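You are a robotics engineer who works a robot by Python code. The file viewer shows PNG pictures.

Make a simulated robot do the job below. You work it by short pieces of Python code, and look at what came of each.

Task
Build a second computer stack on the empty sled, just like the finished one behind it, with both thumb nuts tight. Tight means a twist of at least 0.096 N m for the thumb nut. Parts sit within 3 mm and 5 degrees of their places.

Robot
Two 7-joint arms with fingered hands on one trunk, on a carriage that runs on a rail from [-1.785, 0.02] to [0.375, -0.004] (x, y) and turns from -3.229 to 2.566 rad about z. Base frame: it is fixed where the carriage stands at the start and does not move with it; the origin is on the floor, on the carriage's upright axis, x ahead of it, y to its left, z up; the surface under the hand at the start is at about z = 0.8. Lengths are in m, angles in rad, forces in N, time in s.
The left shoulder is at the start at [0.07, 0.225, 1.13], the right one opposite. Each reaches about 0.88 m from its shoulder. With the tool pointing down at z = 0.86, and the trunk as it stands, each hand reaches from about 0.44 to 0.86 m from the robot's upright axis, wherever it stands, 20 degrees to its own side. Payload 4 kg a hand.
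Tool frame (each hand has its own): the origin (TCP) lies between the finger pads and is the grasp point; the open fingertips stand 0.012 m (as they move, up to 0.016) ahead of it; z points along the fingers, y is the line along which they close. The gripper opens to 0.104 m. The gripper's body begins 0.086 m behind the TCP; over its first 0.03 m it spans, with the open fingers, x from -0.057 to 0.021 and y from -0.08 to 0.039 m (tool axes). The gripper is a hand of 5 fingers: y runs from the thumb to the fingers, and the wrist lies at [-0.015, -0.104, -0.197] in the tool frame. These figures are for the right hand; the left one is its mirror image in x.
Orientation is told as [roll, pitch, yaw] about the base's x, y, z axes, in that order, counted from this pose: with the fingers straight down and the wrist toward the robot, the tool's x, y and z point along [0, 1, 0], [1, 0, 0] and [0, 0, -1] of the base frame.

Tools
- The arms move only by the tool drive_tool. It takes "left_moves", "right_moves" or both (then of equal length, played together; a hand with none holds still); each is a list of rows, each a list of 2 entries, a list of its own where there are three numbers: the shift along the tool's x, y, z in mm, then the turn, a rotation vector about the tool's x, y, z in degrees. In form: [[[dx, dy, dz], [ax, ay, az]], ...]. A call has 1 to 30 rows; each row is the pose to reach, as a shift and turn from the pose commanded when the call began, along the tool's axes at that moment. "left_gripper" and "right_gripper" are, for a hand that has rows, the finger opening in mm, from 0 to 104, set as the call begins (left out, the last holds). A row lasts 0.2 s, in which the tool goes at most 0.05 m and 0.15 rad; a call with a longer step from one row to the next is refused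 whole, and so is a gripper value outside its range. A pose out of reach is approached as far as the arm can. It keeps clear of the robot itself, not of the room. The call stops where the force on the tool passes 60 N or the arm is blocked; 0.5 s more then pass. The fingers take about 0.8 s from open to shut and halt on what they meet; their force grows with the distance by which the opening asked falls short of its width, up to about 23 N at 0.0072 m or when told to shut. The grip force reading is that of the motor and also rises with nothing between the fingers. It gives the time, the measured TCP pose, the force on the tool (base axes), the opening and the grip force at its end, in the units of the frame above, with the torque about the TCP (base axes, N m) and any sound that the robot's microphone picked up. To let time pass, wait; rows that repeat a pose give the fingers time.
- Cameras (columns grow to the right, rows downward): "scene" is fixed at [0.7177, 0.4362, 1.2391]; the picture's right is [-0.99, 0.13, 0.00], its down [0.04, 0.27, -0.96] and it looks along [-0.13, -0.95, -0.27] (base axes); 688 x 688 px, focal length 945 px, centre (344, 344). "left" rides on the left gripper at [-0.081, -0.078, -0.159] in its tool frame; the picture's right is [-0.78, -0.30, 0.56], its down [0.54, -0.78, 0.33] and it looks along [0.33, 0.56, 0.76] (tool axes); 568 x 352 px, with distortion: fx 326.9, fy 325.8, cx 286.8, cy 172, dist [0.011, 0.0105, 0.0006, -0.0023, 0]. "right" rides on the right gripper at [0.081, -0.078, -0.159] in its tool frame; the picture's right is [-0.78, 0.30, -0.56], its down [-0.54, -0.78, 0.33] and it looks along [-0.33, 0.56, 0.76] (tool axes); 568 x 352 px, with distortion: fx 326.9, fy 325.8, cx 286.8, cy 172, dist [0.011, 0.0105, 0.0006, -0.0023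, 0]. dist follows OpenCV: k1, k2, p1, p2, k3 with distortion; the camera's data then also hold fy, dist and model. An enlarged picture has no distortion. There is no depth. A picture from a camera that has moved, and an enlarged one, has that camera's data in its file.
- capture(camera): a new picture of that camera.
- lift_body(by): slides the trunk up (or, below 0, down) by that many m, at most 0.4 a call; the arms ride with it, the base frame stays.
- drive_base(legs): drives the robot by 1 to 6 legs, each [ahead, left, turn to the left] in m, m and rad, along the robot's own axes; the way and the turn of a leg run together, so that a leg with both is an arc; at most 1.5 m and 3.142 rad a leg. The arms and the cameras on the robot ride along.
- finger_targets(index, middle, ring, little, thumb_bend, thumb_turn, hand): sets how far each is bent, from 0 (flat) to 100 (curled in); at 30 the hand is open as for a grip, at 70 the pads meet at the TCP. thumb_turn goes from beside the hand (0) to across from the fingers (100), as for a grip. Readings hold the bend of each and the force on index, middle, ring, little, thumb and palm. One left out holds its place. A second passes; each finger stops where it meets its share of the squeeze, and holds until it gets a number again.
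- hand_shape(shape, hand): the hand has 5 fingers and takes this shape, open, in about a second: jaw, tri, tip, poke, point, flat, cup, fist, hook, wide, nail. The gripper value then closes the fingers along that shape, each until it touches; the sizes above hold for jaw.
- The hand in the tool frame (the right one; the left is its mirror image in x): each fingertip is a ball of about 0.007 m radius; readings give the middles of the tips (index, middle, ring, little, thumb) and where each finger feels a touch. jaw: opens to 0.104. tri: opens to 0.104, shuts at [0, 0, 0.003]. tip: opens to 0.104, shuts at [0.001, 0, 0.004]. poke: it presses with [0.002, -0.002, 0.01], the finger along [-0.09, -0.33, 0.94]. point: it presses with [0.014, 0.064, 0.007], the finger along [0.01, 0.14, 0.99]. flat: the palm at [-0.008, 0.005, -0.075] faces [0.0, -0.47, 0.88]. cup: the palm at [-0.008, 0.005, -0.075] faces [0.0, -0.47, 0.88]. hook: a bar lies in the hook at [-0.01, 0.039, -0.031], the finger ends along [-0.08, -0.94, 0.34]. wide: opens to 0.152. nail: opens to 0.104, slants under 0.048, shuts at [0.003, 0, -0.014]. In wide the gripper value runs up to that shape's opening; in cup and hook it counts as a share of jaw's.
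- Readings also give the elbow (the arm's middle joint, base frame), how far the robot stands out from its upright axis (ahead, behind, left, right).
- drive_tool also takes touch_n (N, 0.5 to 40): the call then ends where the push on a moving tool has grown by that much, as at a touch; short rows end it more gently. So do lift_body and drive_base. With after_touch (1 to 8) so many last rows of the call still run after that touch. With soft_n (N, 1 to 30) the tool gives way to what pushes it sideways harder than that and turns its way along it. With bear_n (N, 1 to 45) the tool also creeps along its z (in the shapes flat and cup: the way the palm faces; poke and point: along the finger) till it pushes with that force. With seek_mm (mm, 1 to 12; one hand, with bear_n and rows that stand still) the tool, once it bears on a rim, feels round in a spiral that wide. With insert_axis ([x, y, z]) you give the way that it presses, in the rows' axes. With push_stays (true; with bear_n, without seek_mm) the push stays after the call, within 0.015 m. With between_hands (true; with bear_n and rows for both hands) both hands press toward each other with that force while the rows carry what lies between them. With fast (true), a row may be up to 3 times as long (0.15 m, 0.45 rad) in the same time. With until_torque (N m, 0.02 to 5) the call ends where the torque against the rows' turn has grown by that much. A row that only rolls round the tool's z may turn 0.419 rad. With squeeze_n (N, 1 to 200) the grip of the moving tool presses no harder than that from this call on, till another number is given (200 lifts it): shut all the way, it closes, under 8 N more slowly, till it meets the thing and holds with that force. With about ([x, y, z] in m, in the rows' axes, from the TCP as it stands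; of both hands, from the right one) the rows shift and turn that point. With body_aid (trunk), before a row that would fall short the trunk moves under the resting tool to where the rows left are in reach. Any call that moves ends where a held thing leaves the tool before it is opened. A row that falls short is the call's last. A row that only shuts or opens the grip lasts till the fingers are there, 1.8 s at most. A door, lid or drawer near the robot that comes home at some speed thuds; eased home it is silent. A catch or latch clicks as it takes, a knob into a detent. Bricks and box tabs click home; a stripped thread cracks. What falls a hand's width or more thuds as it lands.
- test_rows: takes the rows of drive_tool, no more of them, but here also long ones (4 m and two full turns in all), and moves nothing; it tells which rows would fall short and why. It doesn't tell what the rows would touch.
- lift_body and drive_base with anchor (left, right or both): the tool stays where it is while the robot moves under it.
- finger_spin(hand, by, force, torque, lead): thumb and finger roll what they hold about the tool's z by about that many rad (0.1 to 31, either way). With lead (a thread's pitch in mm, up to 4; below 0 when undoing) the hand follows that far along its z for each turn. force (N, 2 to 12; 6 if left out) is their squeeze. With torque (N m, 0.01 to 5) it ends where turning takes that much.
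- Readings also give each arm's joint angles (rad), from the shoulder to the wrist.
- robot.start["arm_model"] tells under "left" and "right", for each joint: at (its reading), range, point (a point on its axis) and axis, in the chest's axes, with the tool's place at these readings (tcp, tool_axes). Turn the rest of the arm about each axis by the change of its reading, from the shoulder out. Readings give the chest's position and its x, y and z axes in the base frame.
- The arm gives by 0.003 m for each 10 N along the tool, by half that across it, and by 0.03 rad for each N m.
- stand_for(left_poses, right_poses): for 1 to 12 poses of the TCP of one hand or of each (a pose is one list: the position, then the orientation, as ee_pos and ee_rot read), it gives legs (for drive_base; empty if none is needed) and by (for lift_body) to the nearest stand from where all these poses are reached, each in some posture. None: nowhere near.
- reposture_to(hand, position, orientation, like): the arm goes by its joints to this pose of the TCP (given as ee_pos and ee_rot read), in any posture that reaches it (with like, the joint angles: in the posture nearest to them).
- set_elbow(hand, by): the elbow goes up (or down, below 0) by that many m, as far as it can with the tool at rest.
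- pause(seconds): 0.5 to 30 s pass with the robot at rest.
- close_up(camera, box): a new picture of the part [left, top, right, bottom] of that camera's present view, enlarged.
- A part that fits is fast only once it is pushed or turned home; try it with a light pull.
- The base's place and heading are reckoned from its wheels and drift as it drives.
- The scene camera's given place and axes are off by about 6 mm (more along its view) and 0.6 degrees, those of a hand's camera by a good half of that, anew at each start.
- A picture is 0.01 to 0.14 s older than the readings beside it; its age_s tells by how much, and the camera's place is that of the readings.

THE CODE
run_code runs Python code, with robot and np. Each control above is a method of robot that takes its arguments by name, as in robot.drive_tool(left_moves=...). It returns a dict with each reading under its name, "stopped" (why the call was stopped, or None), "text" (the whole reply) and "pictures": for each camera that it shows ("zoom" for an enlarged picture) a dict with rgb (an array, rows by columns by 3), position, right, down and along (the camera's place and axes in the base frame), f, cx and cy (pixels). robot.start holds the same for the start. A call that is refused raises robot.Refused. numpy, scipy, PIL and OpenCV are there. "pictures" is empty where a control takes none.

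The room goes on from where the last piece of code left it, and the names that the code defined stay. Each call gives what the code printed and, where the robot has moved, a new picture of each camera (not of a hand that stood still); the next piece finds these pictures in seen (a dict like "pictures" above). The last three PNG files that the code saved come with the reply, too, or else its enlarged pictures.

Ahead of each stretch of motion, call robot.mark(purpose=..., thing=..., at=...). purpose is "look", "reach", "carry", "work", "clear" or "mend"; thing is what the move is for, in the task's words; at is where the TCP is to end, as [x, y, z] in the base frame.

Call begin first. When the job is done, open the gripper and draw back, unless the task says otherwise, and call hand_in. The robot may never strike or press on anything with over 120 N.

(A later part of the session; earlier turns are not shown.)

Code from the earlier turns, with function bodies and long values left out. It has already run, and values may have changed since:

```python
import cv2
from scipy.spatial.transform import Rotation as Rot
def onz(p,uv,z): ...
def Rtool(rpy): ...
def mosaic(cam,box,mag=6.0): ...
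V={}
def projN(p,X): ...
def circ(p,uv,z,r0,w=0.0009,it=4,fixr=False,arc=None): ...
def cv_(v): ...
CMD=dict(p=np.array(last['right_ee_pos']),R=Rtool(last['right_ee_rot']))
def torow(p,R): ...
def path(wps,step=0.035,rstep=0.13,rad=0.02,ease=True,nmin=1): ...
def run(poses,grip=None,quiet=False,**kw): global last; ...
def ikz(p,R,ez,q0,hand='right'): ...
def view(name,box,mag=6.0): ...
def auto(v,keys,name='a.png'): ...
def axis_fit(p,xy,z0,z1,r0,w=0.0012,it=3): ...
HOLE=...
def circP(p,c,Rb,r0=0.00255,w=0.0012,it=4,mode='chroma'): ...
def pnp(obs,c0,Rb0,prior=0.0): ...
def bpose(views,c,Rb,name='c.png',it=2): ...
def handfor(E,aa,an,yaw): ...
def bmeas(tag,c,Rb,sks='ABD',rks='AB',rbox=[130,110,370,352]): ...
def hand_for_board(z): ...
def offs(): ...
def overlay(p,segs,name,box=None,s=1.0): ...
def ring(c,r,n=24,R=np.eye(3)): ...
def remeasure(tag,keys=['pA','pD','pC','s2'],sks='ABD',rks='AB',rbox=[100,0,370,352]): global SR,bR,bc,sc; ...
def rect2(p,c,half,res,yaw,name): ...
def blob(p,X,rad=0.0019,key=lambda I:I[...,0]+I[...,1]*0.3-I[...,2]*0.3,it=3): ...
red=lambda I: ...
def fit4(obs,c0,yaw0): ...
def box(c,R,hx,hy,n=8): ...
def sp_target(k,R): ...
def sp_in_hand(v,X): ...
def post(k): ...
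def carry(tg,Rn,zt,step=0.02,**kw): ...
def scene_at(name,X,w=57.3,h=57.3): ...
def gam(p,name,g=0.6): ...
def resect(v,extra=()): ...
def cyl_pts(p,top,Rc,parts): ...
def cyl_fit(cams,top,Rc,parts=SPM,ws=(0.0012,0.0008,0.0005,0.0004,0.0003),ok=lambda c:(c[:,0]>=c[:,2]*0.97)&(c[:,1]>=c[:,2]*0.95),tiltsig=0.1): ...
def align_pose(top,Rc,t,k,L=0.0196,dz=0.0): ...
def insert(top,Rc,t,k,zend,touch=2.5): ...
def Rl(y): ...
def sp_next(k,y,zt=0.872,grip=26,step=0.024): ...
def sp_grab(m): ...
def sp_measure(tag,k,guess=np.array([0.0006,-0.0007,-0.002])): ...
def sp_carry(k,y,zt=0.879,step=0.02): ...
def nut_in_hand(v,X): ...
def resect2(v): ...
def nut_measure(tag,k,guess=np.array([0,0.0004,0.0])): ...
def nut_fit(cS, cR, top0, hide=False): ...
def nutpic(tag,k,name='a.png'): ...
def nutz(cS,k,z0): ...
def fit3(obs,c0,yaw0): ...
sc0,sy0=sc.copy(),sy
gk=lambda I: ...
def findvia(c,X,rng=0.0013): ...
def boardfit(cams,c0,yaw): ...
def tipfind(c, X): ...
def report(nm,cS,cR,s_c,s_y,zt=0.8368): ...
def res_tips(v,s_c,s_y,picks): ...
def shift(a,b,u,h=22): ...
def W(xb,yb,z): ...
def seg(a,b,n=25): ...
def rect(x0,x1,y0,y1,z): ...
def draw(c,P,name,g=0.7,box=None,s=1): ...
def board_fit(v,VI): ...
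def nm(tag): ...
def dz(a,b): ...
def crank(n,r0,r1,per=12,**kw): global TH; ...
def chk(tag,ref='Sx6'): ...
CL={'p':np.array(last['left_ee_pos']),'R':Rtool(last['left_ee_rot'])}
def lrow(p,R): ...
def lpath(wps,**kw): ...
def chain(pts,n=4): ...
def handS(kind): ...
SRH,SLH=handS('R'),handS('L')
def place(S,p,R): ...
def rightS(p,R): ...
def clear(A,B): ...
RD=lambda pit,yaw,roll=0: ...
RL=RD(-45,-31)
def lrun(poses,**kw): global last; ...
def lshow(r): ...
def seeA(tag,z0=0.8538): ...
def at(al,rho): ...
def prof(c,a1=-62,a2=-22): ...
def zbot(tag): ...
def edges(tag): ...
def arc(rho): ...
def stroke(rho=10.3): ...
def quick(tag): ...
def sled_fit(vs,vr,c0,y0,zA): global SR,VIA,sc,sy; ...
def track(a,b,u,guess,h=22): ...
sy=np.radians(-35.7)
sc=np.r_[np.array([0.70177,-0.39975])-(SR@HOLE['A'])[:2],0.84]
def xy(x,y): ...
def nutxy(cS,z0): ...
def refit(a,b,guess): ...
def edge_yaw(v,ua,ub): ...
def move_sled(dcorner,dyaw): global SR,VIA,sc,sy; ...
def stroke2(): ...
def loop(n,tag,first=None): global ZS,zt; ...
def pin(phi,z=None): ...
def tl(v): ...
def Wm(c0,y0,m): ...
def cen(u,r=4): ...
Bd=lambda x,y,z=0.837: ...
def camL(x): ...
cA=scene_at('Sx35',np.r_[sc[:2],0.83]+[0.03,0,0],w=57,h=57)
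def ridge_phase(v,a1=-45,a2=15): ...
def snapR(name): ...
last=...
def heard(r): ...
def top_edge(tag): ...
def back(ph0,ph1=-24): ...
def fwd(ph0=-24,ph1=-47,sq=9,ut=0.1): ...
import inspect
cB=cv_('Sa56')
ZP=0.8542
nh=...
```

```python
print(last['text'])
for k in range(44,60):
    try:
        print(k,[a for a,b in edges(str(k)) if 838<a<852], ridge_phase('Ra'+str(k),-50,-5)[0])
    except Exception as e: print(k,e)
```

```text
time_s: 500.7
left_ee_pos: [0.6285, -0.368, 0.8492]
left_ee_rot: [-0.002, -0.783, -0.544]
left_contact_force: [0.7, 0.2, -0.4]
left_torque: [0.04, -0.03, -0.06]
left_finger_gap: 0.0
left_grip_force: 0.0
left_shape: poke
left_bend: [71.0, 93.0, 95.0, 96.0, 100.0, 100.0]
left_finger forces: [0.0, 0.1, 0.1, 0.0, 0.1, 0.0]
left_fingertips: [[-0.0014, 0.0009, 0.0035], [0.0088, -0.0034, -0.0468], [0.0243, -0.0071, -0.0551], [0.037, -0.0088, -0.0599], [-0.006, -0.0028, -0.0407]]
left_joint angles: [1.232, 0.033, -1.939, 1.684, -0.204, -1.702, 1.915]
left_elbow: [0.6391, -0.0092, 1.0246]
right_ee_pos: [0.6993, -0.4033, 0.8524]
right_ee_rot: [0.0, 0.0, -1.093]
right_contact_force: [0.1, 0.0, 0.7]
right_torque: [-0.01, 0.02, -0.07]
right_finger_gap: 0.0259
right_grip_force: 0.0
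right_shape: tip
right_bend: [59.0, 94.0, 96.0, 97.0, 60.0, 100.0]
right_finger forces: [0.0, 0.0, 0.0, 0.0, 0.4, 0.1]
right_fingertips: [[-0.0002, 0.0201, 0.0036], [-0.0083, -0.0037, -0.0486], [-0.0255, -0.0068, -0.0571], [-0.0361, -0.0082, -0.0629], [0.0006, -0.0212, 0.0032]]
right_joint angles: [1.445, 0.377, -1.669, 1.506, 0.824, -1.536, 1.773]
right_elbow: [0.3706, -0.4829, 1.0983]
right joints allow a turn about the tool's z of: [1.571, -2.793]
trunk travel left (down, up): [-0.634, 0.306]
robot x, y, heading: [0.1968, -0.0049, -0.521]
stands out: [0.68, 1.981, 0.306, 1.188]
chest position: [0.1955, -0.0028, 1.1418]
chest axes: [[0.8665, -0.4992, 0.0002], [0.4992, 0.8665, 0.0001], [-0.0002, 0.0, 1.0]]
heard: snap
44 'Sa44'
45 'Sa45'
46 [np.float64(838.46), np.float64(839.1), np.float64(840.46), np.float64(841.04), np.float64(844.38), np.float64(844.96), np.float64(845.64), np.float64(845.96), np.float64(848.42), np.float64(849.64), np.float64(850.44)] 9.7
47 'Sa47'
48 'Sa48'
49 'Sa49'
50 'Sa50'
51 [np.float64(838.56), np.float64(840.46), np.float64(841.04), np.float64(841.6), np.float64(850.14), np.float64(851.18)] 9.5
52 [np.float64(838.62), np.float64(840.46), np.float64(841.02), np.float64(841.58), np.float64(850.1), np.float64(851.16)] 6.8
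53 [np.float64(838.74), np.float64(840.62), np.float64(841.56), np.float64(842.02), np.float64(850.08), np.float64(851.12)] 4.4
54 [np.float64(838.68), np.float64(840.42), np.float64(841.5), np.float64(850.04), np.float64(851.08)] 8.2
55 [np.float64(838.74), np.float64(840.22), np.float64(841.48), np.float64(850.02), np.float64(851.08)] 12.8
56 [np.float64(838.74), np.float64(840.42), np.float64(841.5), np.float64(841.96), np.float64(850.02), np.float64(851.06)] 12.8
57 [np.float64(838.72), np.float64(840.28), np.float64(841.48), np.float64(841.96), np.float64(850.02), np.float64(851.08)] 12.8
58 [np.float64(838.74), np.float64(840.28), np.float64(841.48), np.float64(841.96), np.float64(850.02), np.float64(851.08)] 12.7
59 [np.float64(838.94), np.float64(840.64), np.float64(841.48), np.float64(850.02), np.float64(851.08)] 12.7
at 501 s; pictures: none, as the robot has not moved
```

```python
a,b=cv_('Ra58'),cv_('Ra59')
pA=post('A')
for nm,X in [('nut hole',np.r_[pA[:2],0.8505]),('purple corner',W(47,33,0.837)),('green corner',W(47,33,0.812))]:
    try: print(nm,projN(a,X),projN(b,X),shift(a,b,projN(a,X),h=22))
    except Exception as e: print(nm,e)
print(a['rgb'].shape if 'rgb' in a else a.keys())
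from PIL import Image
def G_(c): return (np.clip(c['rgb']/255.,0,1)**0.6*255).astype(np.uint8)
Image.fromarray(np.vstack([G_(a),G_(b)])).resize((a['rgb'].shape[1]*2,a['rgb'].shape[0]*4),Image.BICUBIC).save('cmpR.png')
a2,b2=cv_('Sa58'),cv_('Sa59')
Image.fromarray(np.hstack([G_(a2)[300:560,240:520],G_(b2)[300:560,240:520]])).resize((1680,780),Image.BICUBIC).save('cmpS.png')
```

```text
nut hole [277.6274 171.6992] [278.0074 178.745 ] [0.20999999344348907, -0.5299999713897705]
purple corner [138.3953 120.6328] [139.1417 127.8795] [0.3199999928474426, -0.550000011920929]
green corner [ 22.2681 168.7633] [ 24.0884 175.4087] [0.49000000953674316, -0.3400000035762787]
(348, 564, 3)
at 501 s; pictures: cmpR.png, cmpS.png
```

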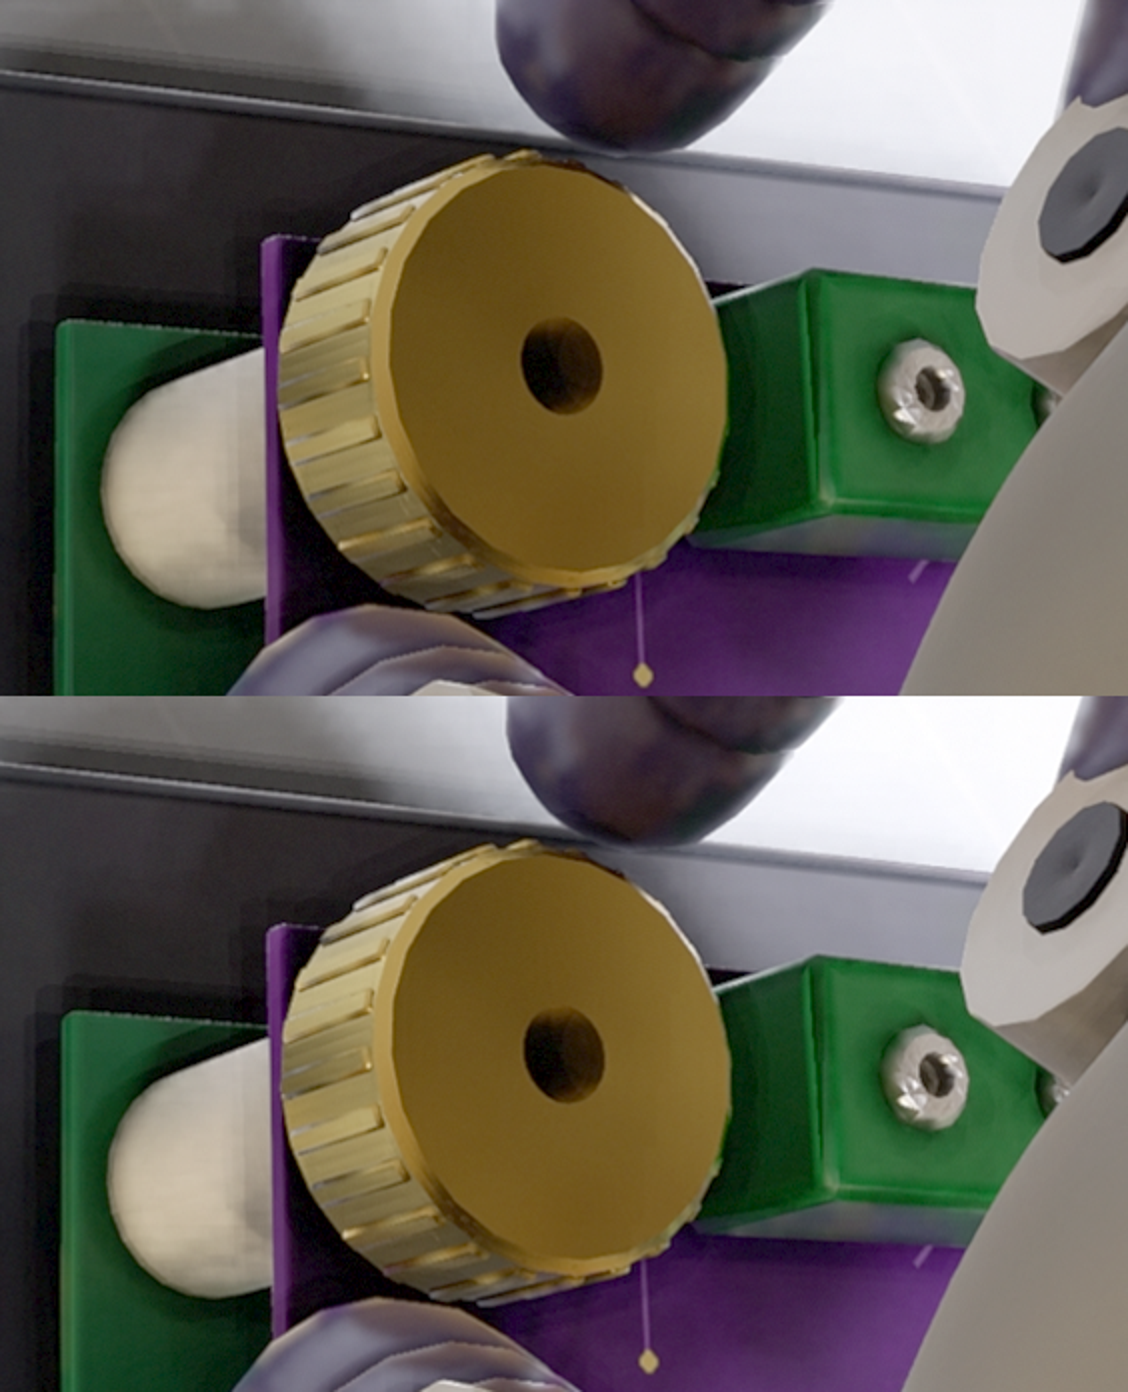

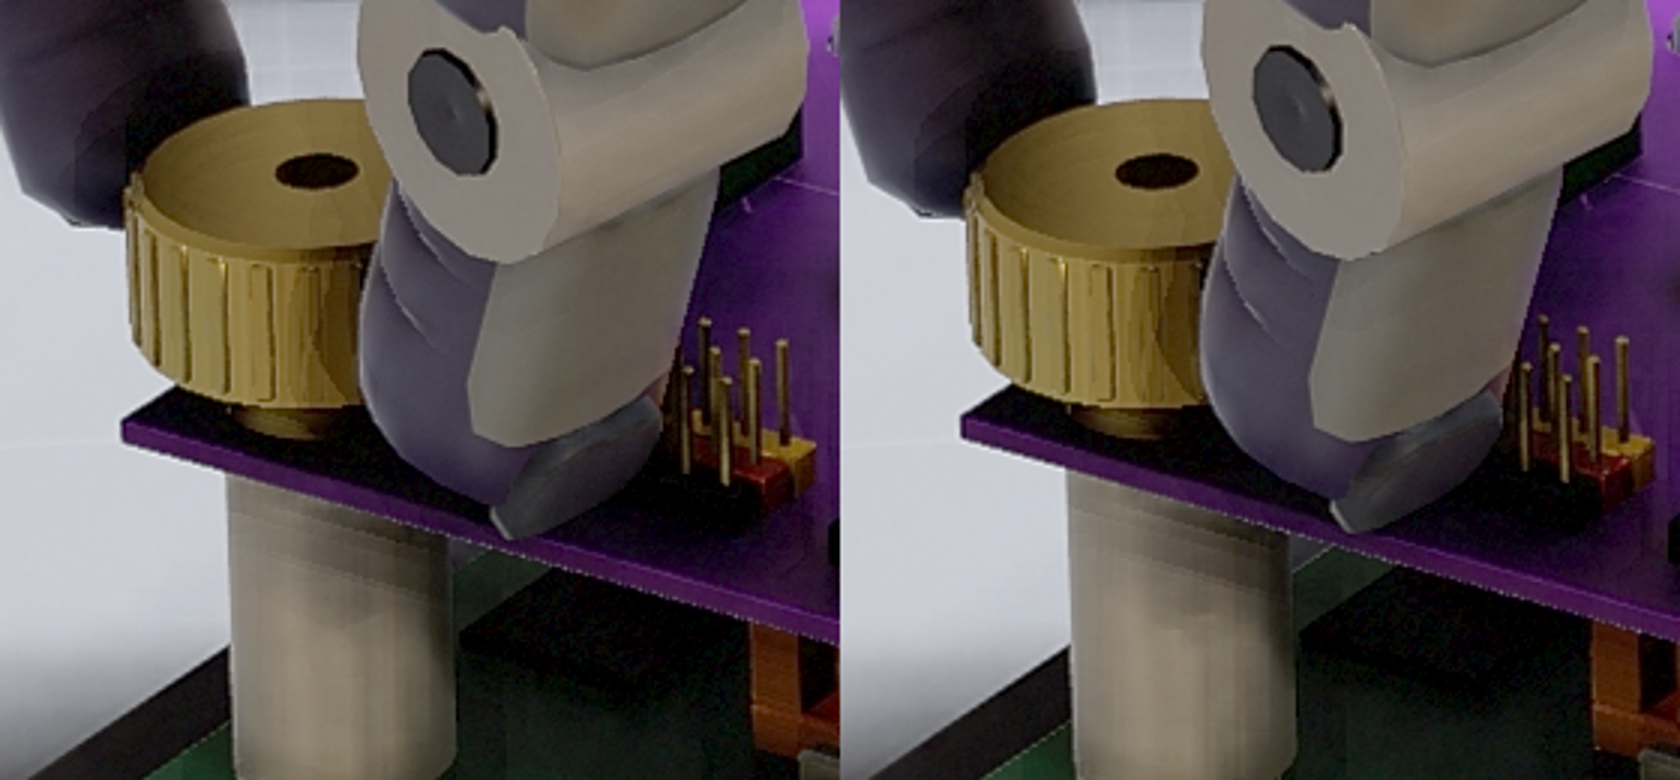

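```python
CMD['p']=CMD['p']-CMD['R']@np.array([nh[0]+0.3,nh[1],0])*0.001*0.6
r=run([pin(-26)]*4,grip=4,squeeze_n=16,quiet=True)
def rep(r): print(r['stopped'],'phi',np.round(np.degrees(r['right_ee_rot'][2])-np.degrees(sy),1),'p',r['right_ee_pos'],'F',r['right_contact_force'],'T',r['right_torque'],'ff',r['right_finger forces'],'gap',r['right_finger_gap'],'tips',r['right_fingertips'][0],r['right_fingertips'][4],heard(r))
rep(r)
cS=scene_at('Sa60',post('A')+[0,0,0.008]);print([a for a,b in edges('60') if 838<a<852])
snapR('Ra60');print(ridge_phase('Ra60',-50,-5))
```

```text
None phi -26.2 p [0.6999, -0.4033, 0.8528] F [1.8, -0.8, 0.6] T [-0.05, -0.03, -0.08] ff [14.3, 0.0, 0.1, 0.0, 13.0, 0.0] gap 0.0144 tips [0.0028, 0.0126, 0.0047] [0.0015, -0.0151, 0.0022] ['heard: pop']
[np.float64(838.52), np.float64(840.24), np.float64(841.48), np.float64(849.68), np.float64(850.02), np.float64(851.12)]
(12.5, 2.2, array([-1.3,  0.2,  2.1]))
at 503 s; pictures: scene, right, 1237_zoom.png, 1238_zoom.png
```

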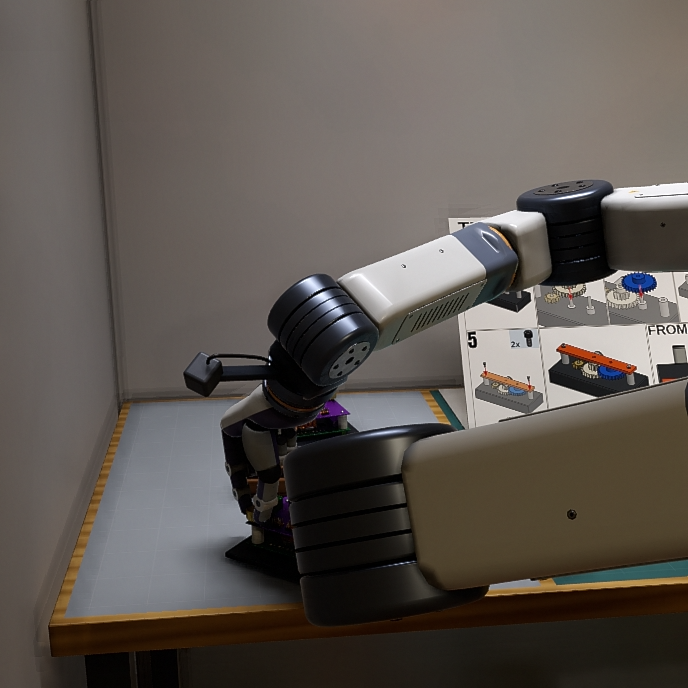

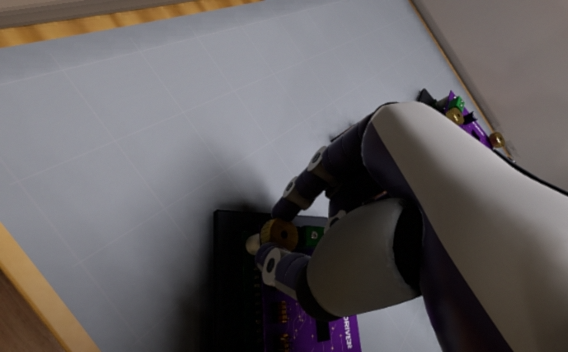

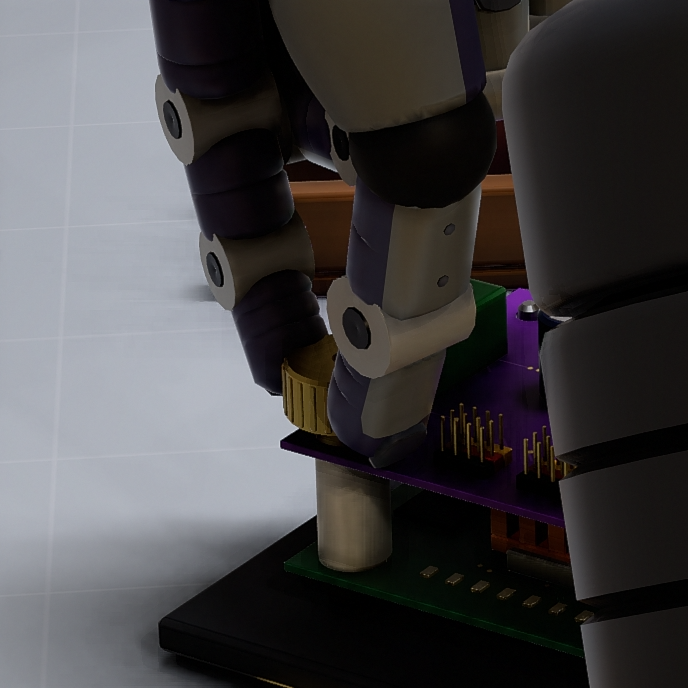

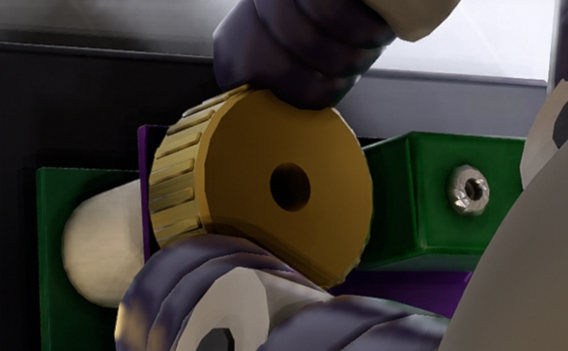

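```python
r=run([pin(-26-21*i/7,ZP-0.0012*min(1,i/3)) for i in range(1,8)]+[pin(-47,ZP-0.0012)]*3,until_torque=0.18,quiet=True)
rep(r);print([l for l in r['text'].split('\n') if 'mean' in l or 'stop' in l])
cS=scene_at('Sa61',post('A')+[0,0,0.008]);print([a for a,b in edges('61') if 838<a<852],'plate',shift(cA,cS,projN(cA,W(60,47,0.805)),h=16))
snapR('Ra61');print(ridge_phase('Ra61',-50,-5))
```

```text
stopped in row 8 (right hand): the held thing left the tool; the commanded pose is now the measured one phi -46.4 p [0.6995, -0.4026, 0.8504] F [1.4, 0.9, -0.2] T [0.02, -0.02, -0.01] ff [0.0, 0.0, 0.1, 0.0, 0.1, 0.0] gap 0.0039 tips [0.0076, 0.0047, 0.0033] [0.0036, -0.0051, 0.0019] []
['stopped in row 8 (right hand): the held thing left the tool; the commanded pose is now the measured one']
[np.float64(838.58), np.float64(840.24), np.float64(843.22)] plate [-2.6600000858306885, -3.2300000190734863]
(4.1, 0.7, array([ 3.1,  2.1, -0.1]))
at 510 s; pictures: scene, right, 1241_zoom.png, 1242_zoom.png
```

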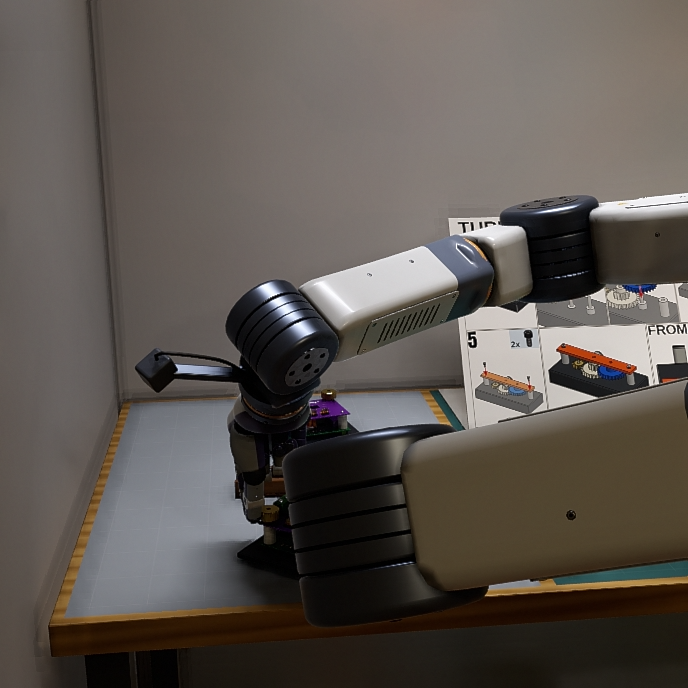

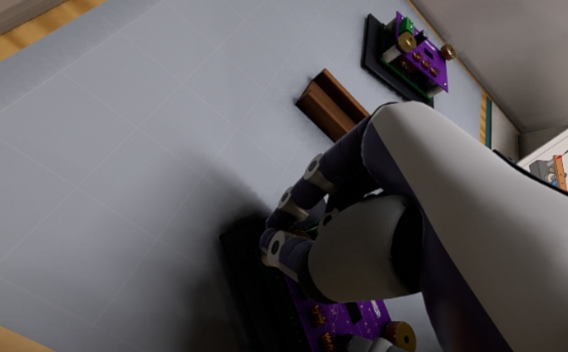

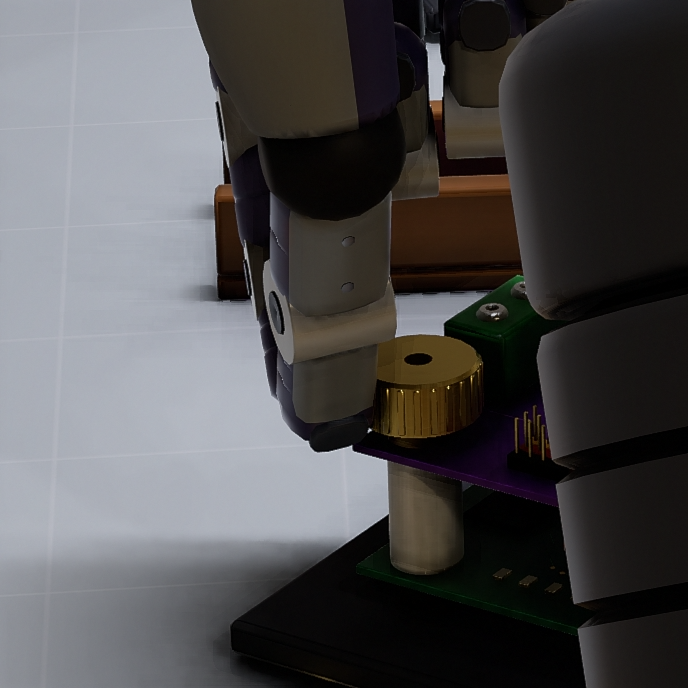

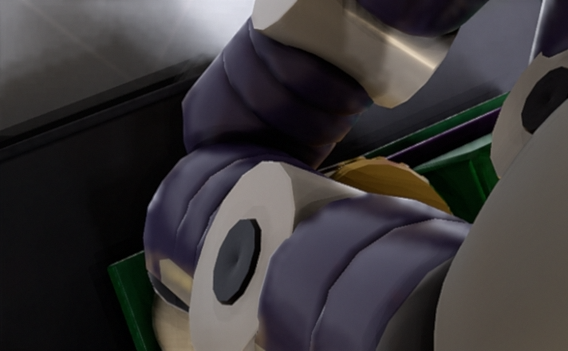

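```python
import types
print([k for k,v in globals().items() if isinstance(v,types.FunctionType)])
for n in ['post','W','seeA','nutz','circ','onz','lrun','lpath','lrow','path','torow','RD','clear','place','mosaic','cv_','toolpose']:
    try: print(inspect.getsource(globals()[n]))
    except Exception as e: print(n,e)
print(sc0,np.degrees(sy0),CL,last['text'])
```

```text
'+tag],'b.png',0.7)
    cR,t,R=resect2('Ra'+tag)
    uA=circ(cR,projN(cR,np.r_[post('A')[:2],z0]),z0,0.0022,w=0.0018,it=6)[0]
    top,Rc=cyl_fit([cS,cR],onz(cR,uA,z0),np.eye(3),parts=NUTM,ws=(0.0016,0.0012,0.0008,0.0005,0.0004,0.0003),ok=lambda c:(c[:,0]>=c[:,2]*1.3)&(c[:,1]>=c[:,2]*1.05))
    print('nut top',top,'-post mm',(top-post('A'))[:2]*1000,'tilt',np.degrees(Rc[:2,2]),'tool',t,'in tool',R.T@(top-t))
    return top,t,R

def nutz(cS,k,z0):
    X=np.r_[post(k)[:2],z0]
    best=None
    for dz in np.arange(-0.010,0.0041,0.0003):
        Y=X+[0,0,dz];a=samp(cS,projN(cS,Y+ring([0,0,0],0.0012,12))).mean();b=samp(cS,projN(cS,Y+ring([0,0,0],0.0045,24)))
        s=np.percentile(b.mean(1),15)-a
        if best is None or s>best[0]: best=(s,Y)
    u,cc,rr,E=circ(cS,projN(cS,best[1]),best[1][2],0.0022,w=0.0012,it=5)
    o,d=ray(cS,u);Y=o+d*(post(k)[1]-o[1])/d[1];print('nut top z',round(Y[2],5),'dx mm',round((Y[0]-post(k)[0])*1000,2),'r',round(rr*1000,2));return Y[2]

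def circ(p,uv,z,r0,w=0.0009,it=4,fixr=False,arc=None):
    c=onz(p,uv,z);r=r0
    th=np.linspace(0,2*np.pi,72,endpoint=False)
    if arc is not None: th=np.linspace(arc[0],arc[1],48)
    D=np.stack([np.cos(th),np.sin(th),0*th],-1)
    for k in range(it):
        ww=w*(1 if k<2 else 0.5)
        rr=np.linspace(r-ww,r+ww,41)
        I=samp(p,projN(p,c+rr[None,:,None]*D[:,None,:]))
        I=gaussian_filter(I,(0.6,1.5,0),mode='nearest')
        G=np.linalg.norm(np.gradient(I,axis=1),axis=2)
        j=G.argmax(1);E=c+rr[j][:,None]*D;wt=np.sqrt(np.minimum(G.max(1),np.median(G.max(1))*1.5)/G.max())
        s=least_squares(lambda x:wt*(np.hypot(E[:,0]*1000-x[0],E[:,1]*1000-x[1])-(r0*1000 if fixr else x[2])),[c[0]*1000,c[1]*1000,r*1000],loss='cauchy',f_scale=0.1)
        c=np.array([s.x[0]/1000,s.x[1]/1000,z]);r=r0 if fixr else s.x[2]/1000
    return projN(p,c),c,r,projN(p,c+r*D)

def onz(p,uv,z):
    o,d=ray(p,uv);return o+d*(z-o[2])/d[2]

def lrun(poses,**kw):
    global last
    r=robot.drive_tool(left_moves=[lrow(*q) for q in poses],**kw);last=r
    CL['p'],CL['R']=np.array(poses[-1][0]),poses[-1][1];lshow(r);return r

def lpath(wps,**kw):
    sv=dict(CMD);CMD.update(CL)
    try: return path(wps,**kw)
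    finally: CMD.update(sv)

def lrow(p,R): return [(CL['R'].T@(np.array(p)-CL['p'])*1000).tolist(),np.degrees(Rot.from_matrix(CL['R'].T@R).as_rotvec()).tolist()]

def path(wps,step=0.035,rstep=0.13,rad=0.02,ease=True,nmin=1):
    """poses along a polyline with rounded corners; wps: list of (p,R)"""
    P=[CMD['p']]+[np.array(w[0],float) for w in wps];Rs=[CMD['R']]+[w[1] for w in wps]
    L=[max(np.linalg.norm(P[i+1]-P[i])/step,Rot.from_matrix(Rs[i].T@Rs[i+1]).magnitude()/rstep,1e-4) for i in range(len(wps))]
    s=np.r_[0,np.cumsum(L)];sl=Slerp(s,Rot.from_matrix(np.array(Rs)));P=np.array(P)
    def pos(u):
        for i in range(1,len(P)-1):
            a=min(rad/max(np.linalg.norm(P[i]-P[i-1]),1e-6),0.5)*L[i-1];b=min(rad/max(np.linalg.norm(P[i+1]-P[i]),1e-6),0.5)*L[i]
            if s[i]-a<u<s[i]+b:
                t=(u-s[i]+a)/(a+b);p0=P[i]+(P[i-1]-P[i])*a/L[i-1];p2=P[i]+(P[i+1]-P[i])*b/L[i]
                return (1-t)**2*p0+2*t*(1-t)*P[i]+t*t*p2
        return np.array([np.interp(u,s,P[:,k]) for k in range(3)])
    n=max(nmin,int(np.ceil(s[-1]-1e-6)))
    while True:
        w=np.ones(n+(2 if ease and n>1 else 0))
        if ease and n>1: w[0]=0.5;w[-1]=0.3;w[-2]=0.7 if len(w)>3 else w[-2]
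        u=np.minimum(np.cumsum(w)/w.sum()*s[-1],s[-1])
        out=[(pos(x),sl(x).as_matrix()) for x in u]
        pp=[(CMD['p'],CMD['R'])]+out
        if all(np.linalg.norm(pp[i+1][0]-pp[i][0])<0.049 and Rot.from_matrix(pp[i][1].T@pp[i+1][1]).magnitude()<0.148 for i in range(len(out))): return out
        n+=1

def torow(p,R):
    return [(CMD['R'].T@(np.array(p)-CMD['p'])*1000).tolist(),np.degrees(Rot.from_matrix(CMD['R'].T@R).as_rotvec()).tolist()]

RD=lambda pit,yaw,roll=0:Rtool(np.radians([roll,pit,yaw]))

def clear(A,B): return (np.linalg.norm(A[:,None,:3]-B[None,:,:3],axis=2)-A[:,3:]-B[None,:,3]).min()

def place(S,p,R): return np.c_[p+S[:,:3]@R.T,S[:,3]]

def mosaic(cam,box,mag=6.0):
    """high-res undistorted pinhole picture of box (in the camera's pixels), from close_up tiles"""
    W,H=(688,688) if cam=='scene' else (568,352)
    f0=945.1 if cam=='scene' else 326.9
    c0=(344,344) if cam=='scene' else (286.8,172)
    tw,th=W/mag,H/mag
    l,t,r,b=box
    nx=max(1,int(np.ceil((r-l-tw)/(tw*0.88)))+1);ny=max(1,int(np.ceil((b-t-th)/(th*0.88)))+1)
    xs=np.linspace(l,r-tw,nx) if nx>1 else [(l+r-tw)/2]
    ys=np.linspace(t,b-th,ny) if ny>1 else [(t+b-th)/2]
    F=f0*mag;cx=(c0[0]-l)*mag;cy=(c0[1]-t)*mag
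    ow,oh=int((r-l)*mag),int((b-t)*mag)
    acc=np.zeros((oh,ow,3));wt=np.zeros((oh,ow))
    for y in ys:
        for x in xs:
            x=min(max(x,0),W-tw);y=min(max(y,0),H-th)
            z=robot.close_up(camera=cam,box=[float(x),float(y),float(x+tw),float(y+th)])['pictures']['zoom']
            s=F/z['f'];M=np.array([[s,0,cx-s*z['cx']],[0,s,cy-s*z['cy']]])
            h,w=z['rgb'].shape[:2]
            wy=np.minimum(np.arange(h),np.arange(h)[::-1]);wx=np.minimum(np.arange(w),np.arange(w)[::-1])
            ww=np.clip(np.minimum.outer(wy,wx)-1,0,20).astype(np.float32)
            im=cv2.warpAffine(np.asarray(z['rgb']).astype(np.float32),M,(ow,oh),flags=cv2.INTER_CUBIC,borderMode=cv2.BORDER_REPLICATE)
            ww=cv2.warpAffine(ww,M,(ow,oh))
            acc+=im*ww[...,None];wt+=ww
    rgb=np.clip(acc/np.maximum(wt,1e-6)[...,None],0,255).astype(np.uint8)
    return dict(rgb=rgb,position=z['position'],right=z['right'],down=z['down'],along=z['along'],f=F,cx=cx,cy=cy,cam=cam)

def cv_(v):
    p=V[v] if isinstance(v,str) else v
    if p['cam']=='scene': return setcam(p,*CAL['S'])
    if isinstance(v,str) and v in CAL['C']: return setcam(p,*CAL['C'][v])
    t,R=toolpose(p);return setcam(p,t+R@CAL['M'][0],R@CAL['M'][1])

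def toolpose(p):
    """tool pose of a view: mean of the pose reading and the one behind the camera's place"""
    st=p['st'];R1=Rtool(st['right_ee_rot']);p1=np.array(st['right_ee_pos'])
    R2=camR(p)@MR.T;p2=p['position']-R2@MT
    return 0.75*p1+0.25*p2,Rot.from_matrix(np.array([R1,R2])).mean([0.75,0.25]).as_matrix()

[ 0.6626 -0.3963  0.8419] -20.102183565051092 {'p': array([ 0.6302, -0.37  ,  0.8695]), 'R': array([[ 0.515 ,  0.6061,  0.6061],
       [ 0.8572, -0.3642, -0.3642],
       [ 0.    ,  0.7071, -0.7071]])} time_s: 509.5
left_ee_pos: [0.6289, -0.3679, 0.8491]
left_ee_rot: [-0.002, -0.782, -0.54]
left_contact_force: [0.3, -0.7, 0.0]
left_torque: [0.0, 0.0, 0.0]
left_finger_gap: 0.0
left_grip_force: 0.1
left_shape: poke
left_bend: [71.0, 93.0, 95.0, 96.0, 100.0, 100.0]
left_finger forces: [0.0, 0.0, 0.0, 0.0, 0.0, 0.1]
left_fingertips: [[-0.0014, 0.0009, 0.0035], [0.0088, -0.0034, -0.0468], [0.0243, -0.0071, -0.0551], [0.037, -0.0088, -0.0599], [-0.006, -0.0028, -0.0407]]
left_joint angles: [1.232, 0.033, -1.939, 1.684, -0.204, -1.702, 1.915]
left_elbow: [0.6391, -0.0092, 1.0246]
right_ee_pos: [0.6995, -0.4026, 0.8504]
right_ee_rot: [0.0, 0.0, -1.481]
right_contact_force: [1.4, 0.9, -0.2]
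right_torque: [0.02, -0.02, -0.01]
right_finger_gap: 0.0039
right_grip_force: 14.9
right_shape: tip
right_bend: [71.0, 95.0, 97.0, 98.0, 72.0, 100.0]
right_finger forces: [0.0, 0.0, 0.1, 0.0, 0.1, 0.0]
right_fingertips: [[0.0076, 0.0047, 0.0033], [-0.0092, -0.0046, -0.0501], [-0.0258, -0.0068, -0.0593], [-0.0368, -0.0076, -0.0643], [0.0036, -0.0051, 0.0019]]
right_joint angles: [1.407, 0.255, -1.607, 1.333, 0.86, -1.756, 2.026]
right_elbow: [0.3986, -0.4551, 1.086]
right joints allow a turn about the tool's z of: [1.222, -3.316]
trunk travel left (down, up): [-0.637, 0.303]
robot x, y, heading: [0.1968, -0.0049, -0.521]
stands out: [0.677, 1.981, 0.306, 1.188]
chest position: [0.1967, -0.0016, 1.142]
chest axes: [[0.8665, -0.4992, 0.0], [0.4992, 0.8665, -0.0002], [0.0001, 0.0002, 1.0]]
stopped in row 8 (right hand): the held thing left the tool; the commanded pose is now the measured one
at 510 s; pictures: none, as the robot has not moved
```

```python
V['L62']=mosaic('left',[0,0,568,352],2.0); V['L62']['st']=last
V['R62']=mosaic('right',[200,190,440,352],4.0); V['R62']['st']=last
V['S62']=mosaic('scene',[200,470,340,600],6.0)
for n in ['L62','R62','S62']:
    c=cv_(n);Image.fromarray(G_(c)).save(n+'.png');print(n,c['rgb'].shape,[np.round(projN(c,np.r_[post(k)[:2],0.8503])).tolist() for k in 'AC'])
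```

```text
L62 (704, 1136, 3) [[536.0, 407.0], [806.0, 627.0]]
R62 (648, 960, 3) [[341.0, 172.0], [775.0, 554.0]]
S62 (780, 840, 3) [[337.0, 232.0], [931.0, 220.0]]
at 510 s; pictures: L62.png, R62.png, S62.png
```

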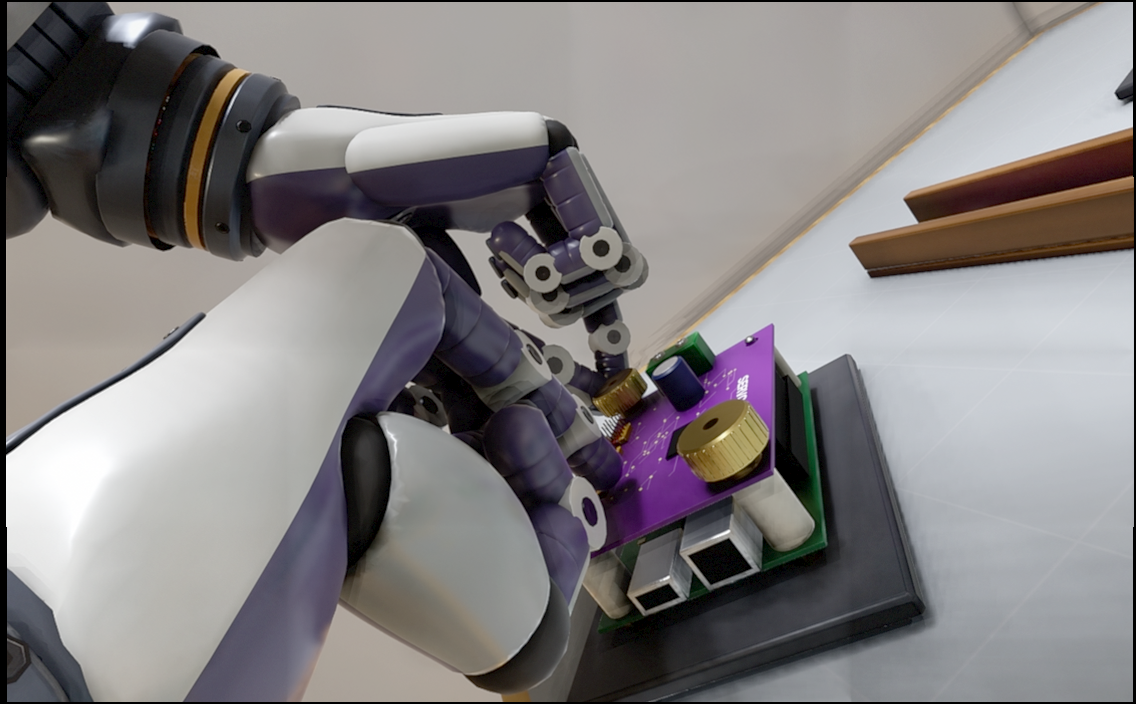

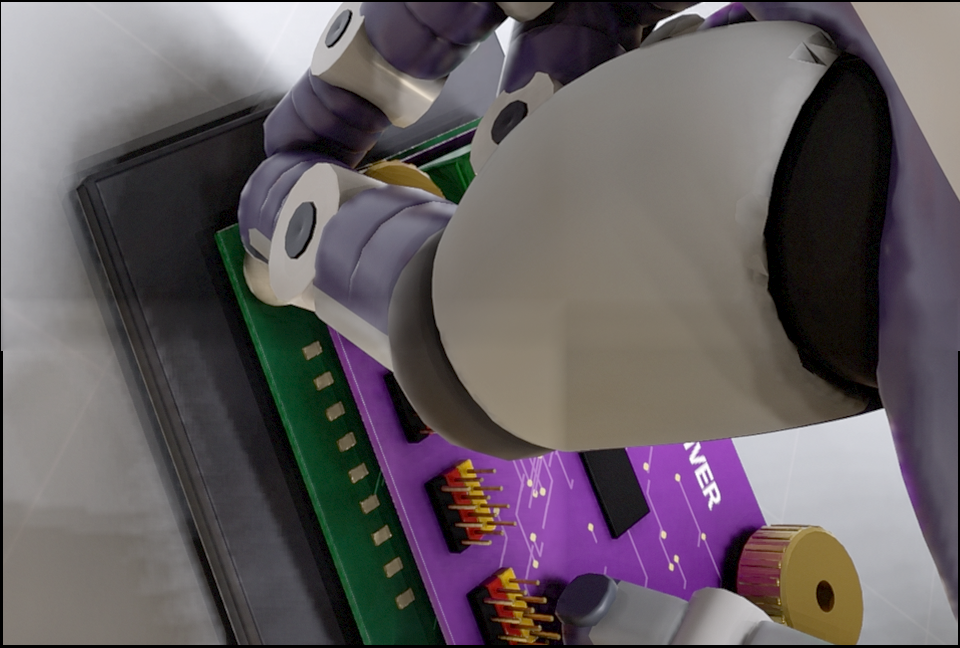

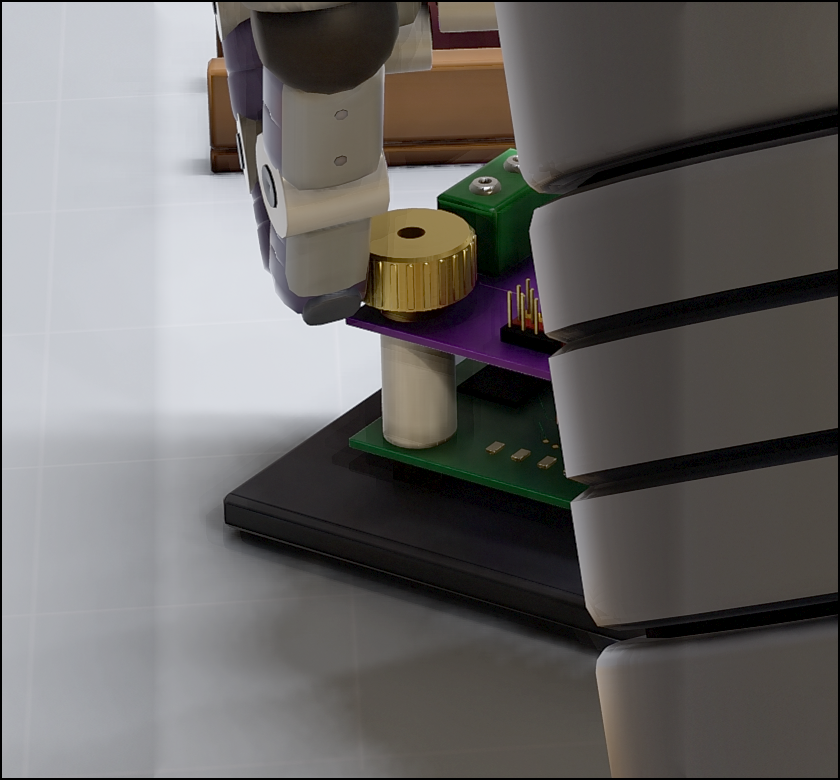

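```python
cS=cv_('S62');cR=cv_('R62')
uA,XA,rr,_=circ(cS,np.array([411,232.]),0.8505,0.0022,w=0.0012,it=6);print('A scene',XA,rr)
# same measurement before the slide
c0=cv_('Sa59');u0,X0,rr,_=circ(c0,projN(c0,np.r_[post('A')[:2],0.8505]),0.8505,0.0022,w=0.0012,it=6);print('A scene before',X0,rr,'post',post('A'))
uC,XC,rr,_=circ(cR,np.array([825,595.]),0.8501,0.0022,w=0.0012,it=6);print('C right',XC,rr)
cL=V['L62'];uL,XL,rr,_=circ(cL,np.array([711,424.]),0.8501,0.0022,w=0.0012,it=6);print('C left',XL,rr)
An=post('A')+np.r_[(XA-X0)[:2],0]
for X in (XC,XL):
    d=(An-X)[:2];d0=(post('A')-post('C'))[:2];print(np.linalg.norm(d),np.linalg.norm(d0),np.degrees(np.arctan2(d[1],d[0])-np.arctan2(d0[1],d0[0])))
print('plate corner',onz(cS,np.array([226,497.]),0.805),W(60,47,0.805), 'green corner',onz(cS,np.array([349,441.]),0.8125),onz(cR,np.array([217,231.]),0.8125),W(47,33,0.8125))
```

```text
A scene [ 0.6876 -0.4009  0.8505] 0.0022554864108757784
A scene before [ 0.6991 -0.4033  0.8505] 0.0022555461473712864 post [ 0.6992 -0.403   0.8449]
C right [ 0.5918 -0.3932  0.8501] 0.002250128307166852
C left [ 0.5809 -0.3928  0.8501] 0.0020701335083005193
0.09625829304818148 0.09541488353501257 0.9867446350374318
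0.10713357412887577 0.09541488353501257 1.2220384817721692
plate corner [ 0.7187 -0.4027  0.805 ] [ 0.728 -0.399  0.805] green corner [ 0.6985 -0.4047  0.8125] [ 0.697  -0.4015  0.8125] [ 0.7091 -0.4019  0.8125]
at 510 s; pictures: none, as the robot has not moved
```

```python
sc_prev,sy_prev=sc.copy(),sy
sy=sy_prev+np.radians(0.9);SR=Rot.from_euler('z',sy).as_matrix()
sc=np.r_[An[:2]-(SR@HOLE['A'])[:2],0.84]
print(sc,np.degrees(sy),post('A'),post('C'),'moved',np.linalg.norm((sc-sc0)[:2]),np.degrees(sy-sy0))
CMD['p']=np.array(last['right_ee_pos']);CMD['R']=Rtool(last['right_ee_rot'])
CL['p']=np.array(last['left_ee_pos']);print(CL['R']-RL)
print(SLH.shape)
ball=RL@np.array([-0.0014,0.0009,0.0035])
pLC=np.r_[post('C')[:2]-ball[:2],0.8625];print(pLC)
try:
    for phi in (-24,-35,-47,-60,-70):
        p,R=pin(phi,0.851);print(phi,round(clear(place(SLH,pLC-[0,0,0.006],RL),place(rightS(0.02),p,R)),4),round(clear(place(SLH,CL['p'],RL),place(rightS(0.02),p,R)),4))
except Exception as e: print(e)
print(robot.test_rows(left_moves=[lrow(pLC,RL),lrow(pLC-[0,0,0.012],RL)])['text'])
```

```text
[ 0.6402 -0.3969  0.84  ] -37.555978692635286 [ 0.6877 -0.4007  0.8449] [ 0.5926 -0.3931  0.8449] moved 0.022433323673850307 -17.453795127584197
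[[0. 0. 0.]
 [0. 0. 0.]
 [0. 0. 0.]]
(74, 4)
[ 0.5907 -0.3903  0.8625]
rightS() missing 1 required positional argument: 'R'
every row is in reach
left fingertips at the last pose, as now bent (base frame): [[0.592, -0.394, 0.849], [0.565, -0.364, 0.882], [0.566, -0.346, 0.885], [0.568, -0.333, 0.888], [0.561, -0.379, 0.878]]
at 510 s; pictures: scene
```

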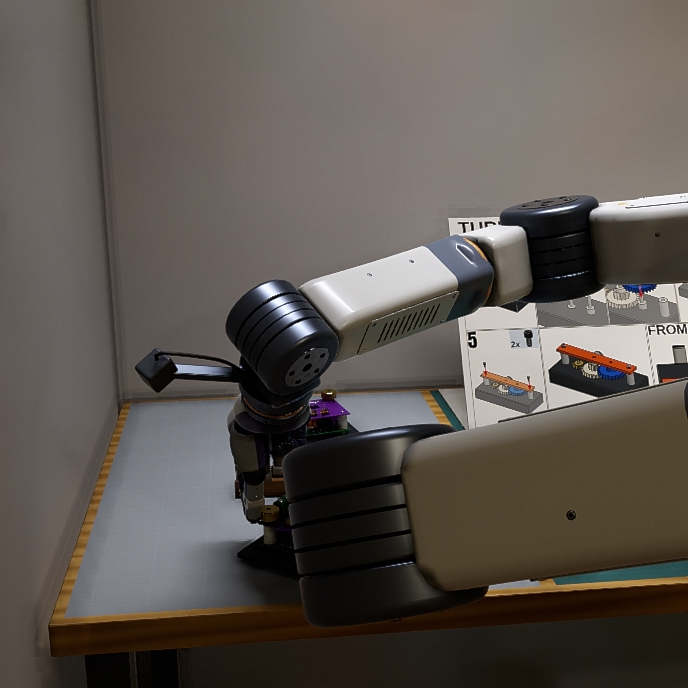

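```python
for phi in (-24,-35,-47,-60,-70):
    p,R=pin(phi,0.851);print(phi,round(clear(place(SLH,pLC-[0,0,0.006],RL),rightS(p,R)),4),round(clear(place(SLH,CL['p'],RL),rightS(p,R)),4))
print('now',clear(place(SLH,CL['p'],RL),rightS(CMD['p'],CMD['R'])))
for q in [CL['p']+[0,0,0.016],CL['p']+[-0.01,-0.006,0.016],pLC+[0,0,0.003]]:
    print(clear(place(SLH,q,RL),rightS(CMD['p']+[0.002,0,0.016],CMD['R'])))
```

```text
-24 0.0333 0.0137
-35 0.0407 0.0183
-47 0.0374 0.0248
-60 0.0332 0.0165
-70 0.0326 0.0123
now 0.032366164974172336
0.03360418401280267
0.0364622863514733
0.050107473444436106
at 510 s; pictures: none, as the robot has not moved
```

```python
def both(lp,rp,**kw):
    global last
    n=max(len(lp),len(rp));lp=lp+[lp[-1]]*(n-len(lp));rp=rp+[rp[-1]]*(n-len(rp))
    r=robot.drive_tool(left_moves=[lrow(*q) for q in lp],right_moves=[torow(*q) for q in rp],**kw);last=r
    CL['p'],CL['R']=np.array(lp[-1][0]),lp[-1][1];CMD['p'],CMD['R']=np.array(rp[-1][0]),rp[-1][1];return r
robot.mark(purpose="mend", thing="sled", at=pLC.tolist())
lp=lpath([(CL['p']+[-0.004,-0.002,0.017],RL),(pLC+[0.004,0.002,0.004],RL),(pLC,RL)],step=0.018,rad=0.01)
p0,R0=CMD['p'].copy(),CMD['R'].copy()
rp=path([(p0+[0.003,0,0.006],R0),(p0+[0.002,0,0.018],R0),pin(-36,0.869)],step=0.012,rad=0.005)
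print(len(lp),len(rp))
r=both(lp,rp);lshow(r);rep(r)
V['R63']=mosaic('right',[220,200,440,352],4.0); V['R63']['st']=last
cR=cv_('R63');im=G_(cR).copy()
for X in (np.r_[post('C')[:2],0.8501],np.r_[post('A')[:2],0.8505],np.array(r['left_ee_pos'])+ball):
    u=projN(cR,X);cv2.circle(im,(int(u[0]),int(u[1])),3,(255,0,0),1)
Image.fromarray(im).save('a.png')
V['L63']=mosaic('left',[250,170,430,300],5.0);Image.fromarray(G_(V['L63'])).save('b.png')
```

```text
6 14
t 513.2 stopped: None | Lpos [0.5908, -0.3903, 0.8623] [ -0.1 -44.8 -30.9] cmd [ 0.5907 -0.3903  0.8625] F [0.5, -0.3, 0.0] ff [0.0, 0.0, 0.0, 0.1, 0.0, 0.1] tip [-0.0017, 0.0006, 0.003] touch None q [1.154, -0.054, -1.85, 1.648, -0.26, -1.751, 1.805] elbow [0.6194, -0.0274, 1.0009] | R [0.6885, -0.4007, 0.87] [0.8, -0.6, -0.1] []
None phi -121.0 p [0.6885, -0.4007, 0.87] F [0.8, -0.6, -0.1] T [0.0, -0.01, 0.01] ff [0.0, 0.0, 0.0, 0.0, 0.1, 0.0] gap 0.0036 tips [0.0009, 0.0089, 0.0042] [0.0001, -0.0104, 0.0028] []
at 513 s; pictures: scene, right, left, a.png, b.png
```

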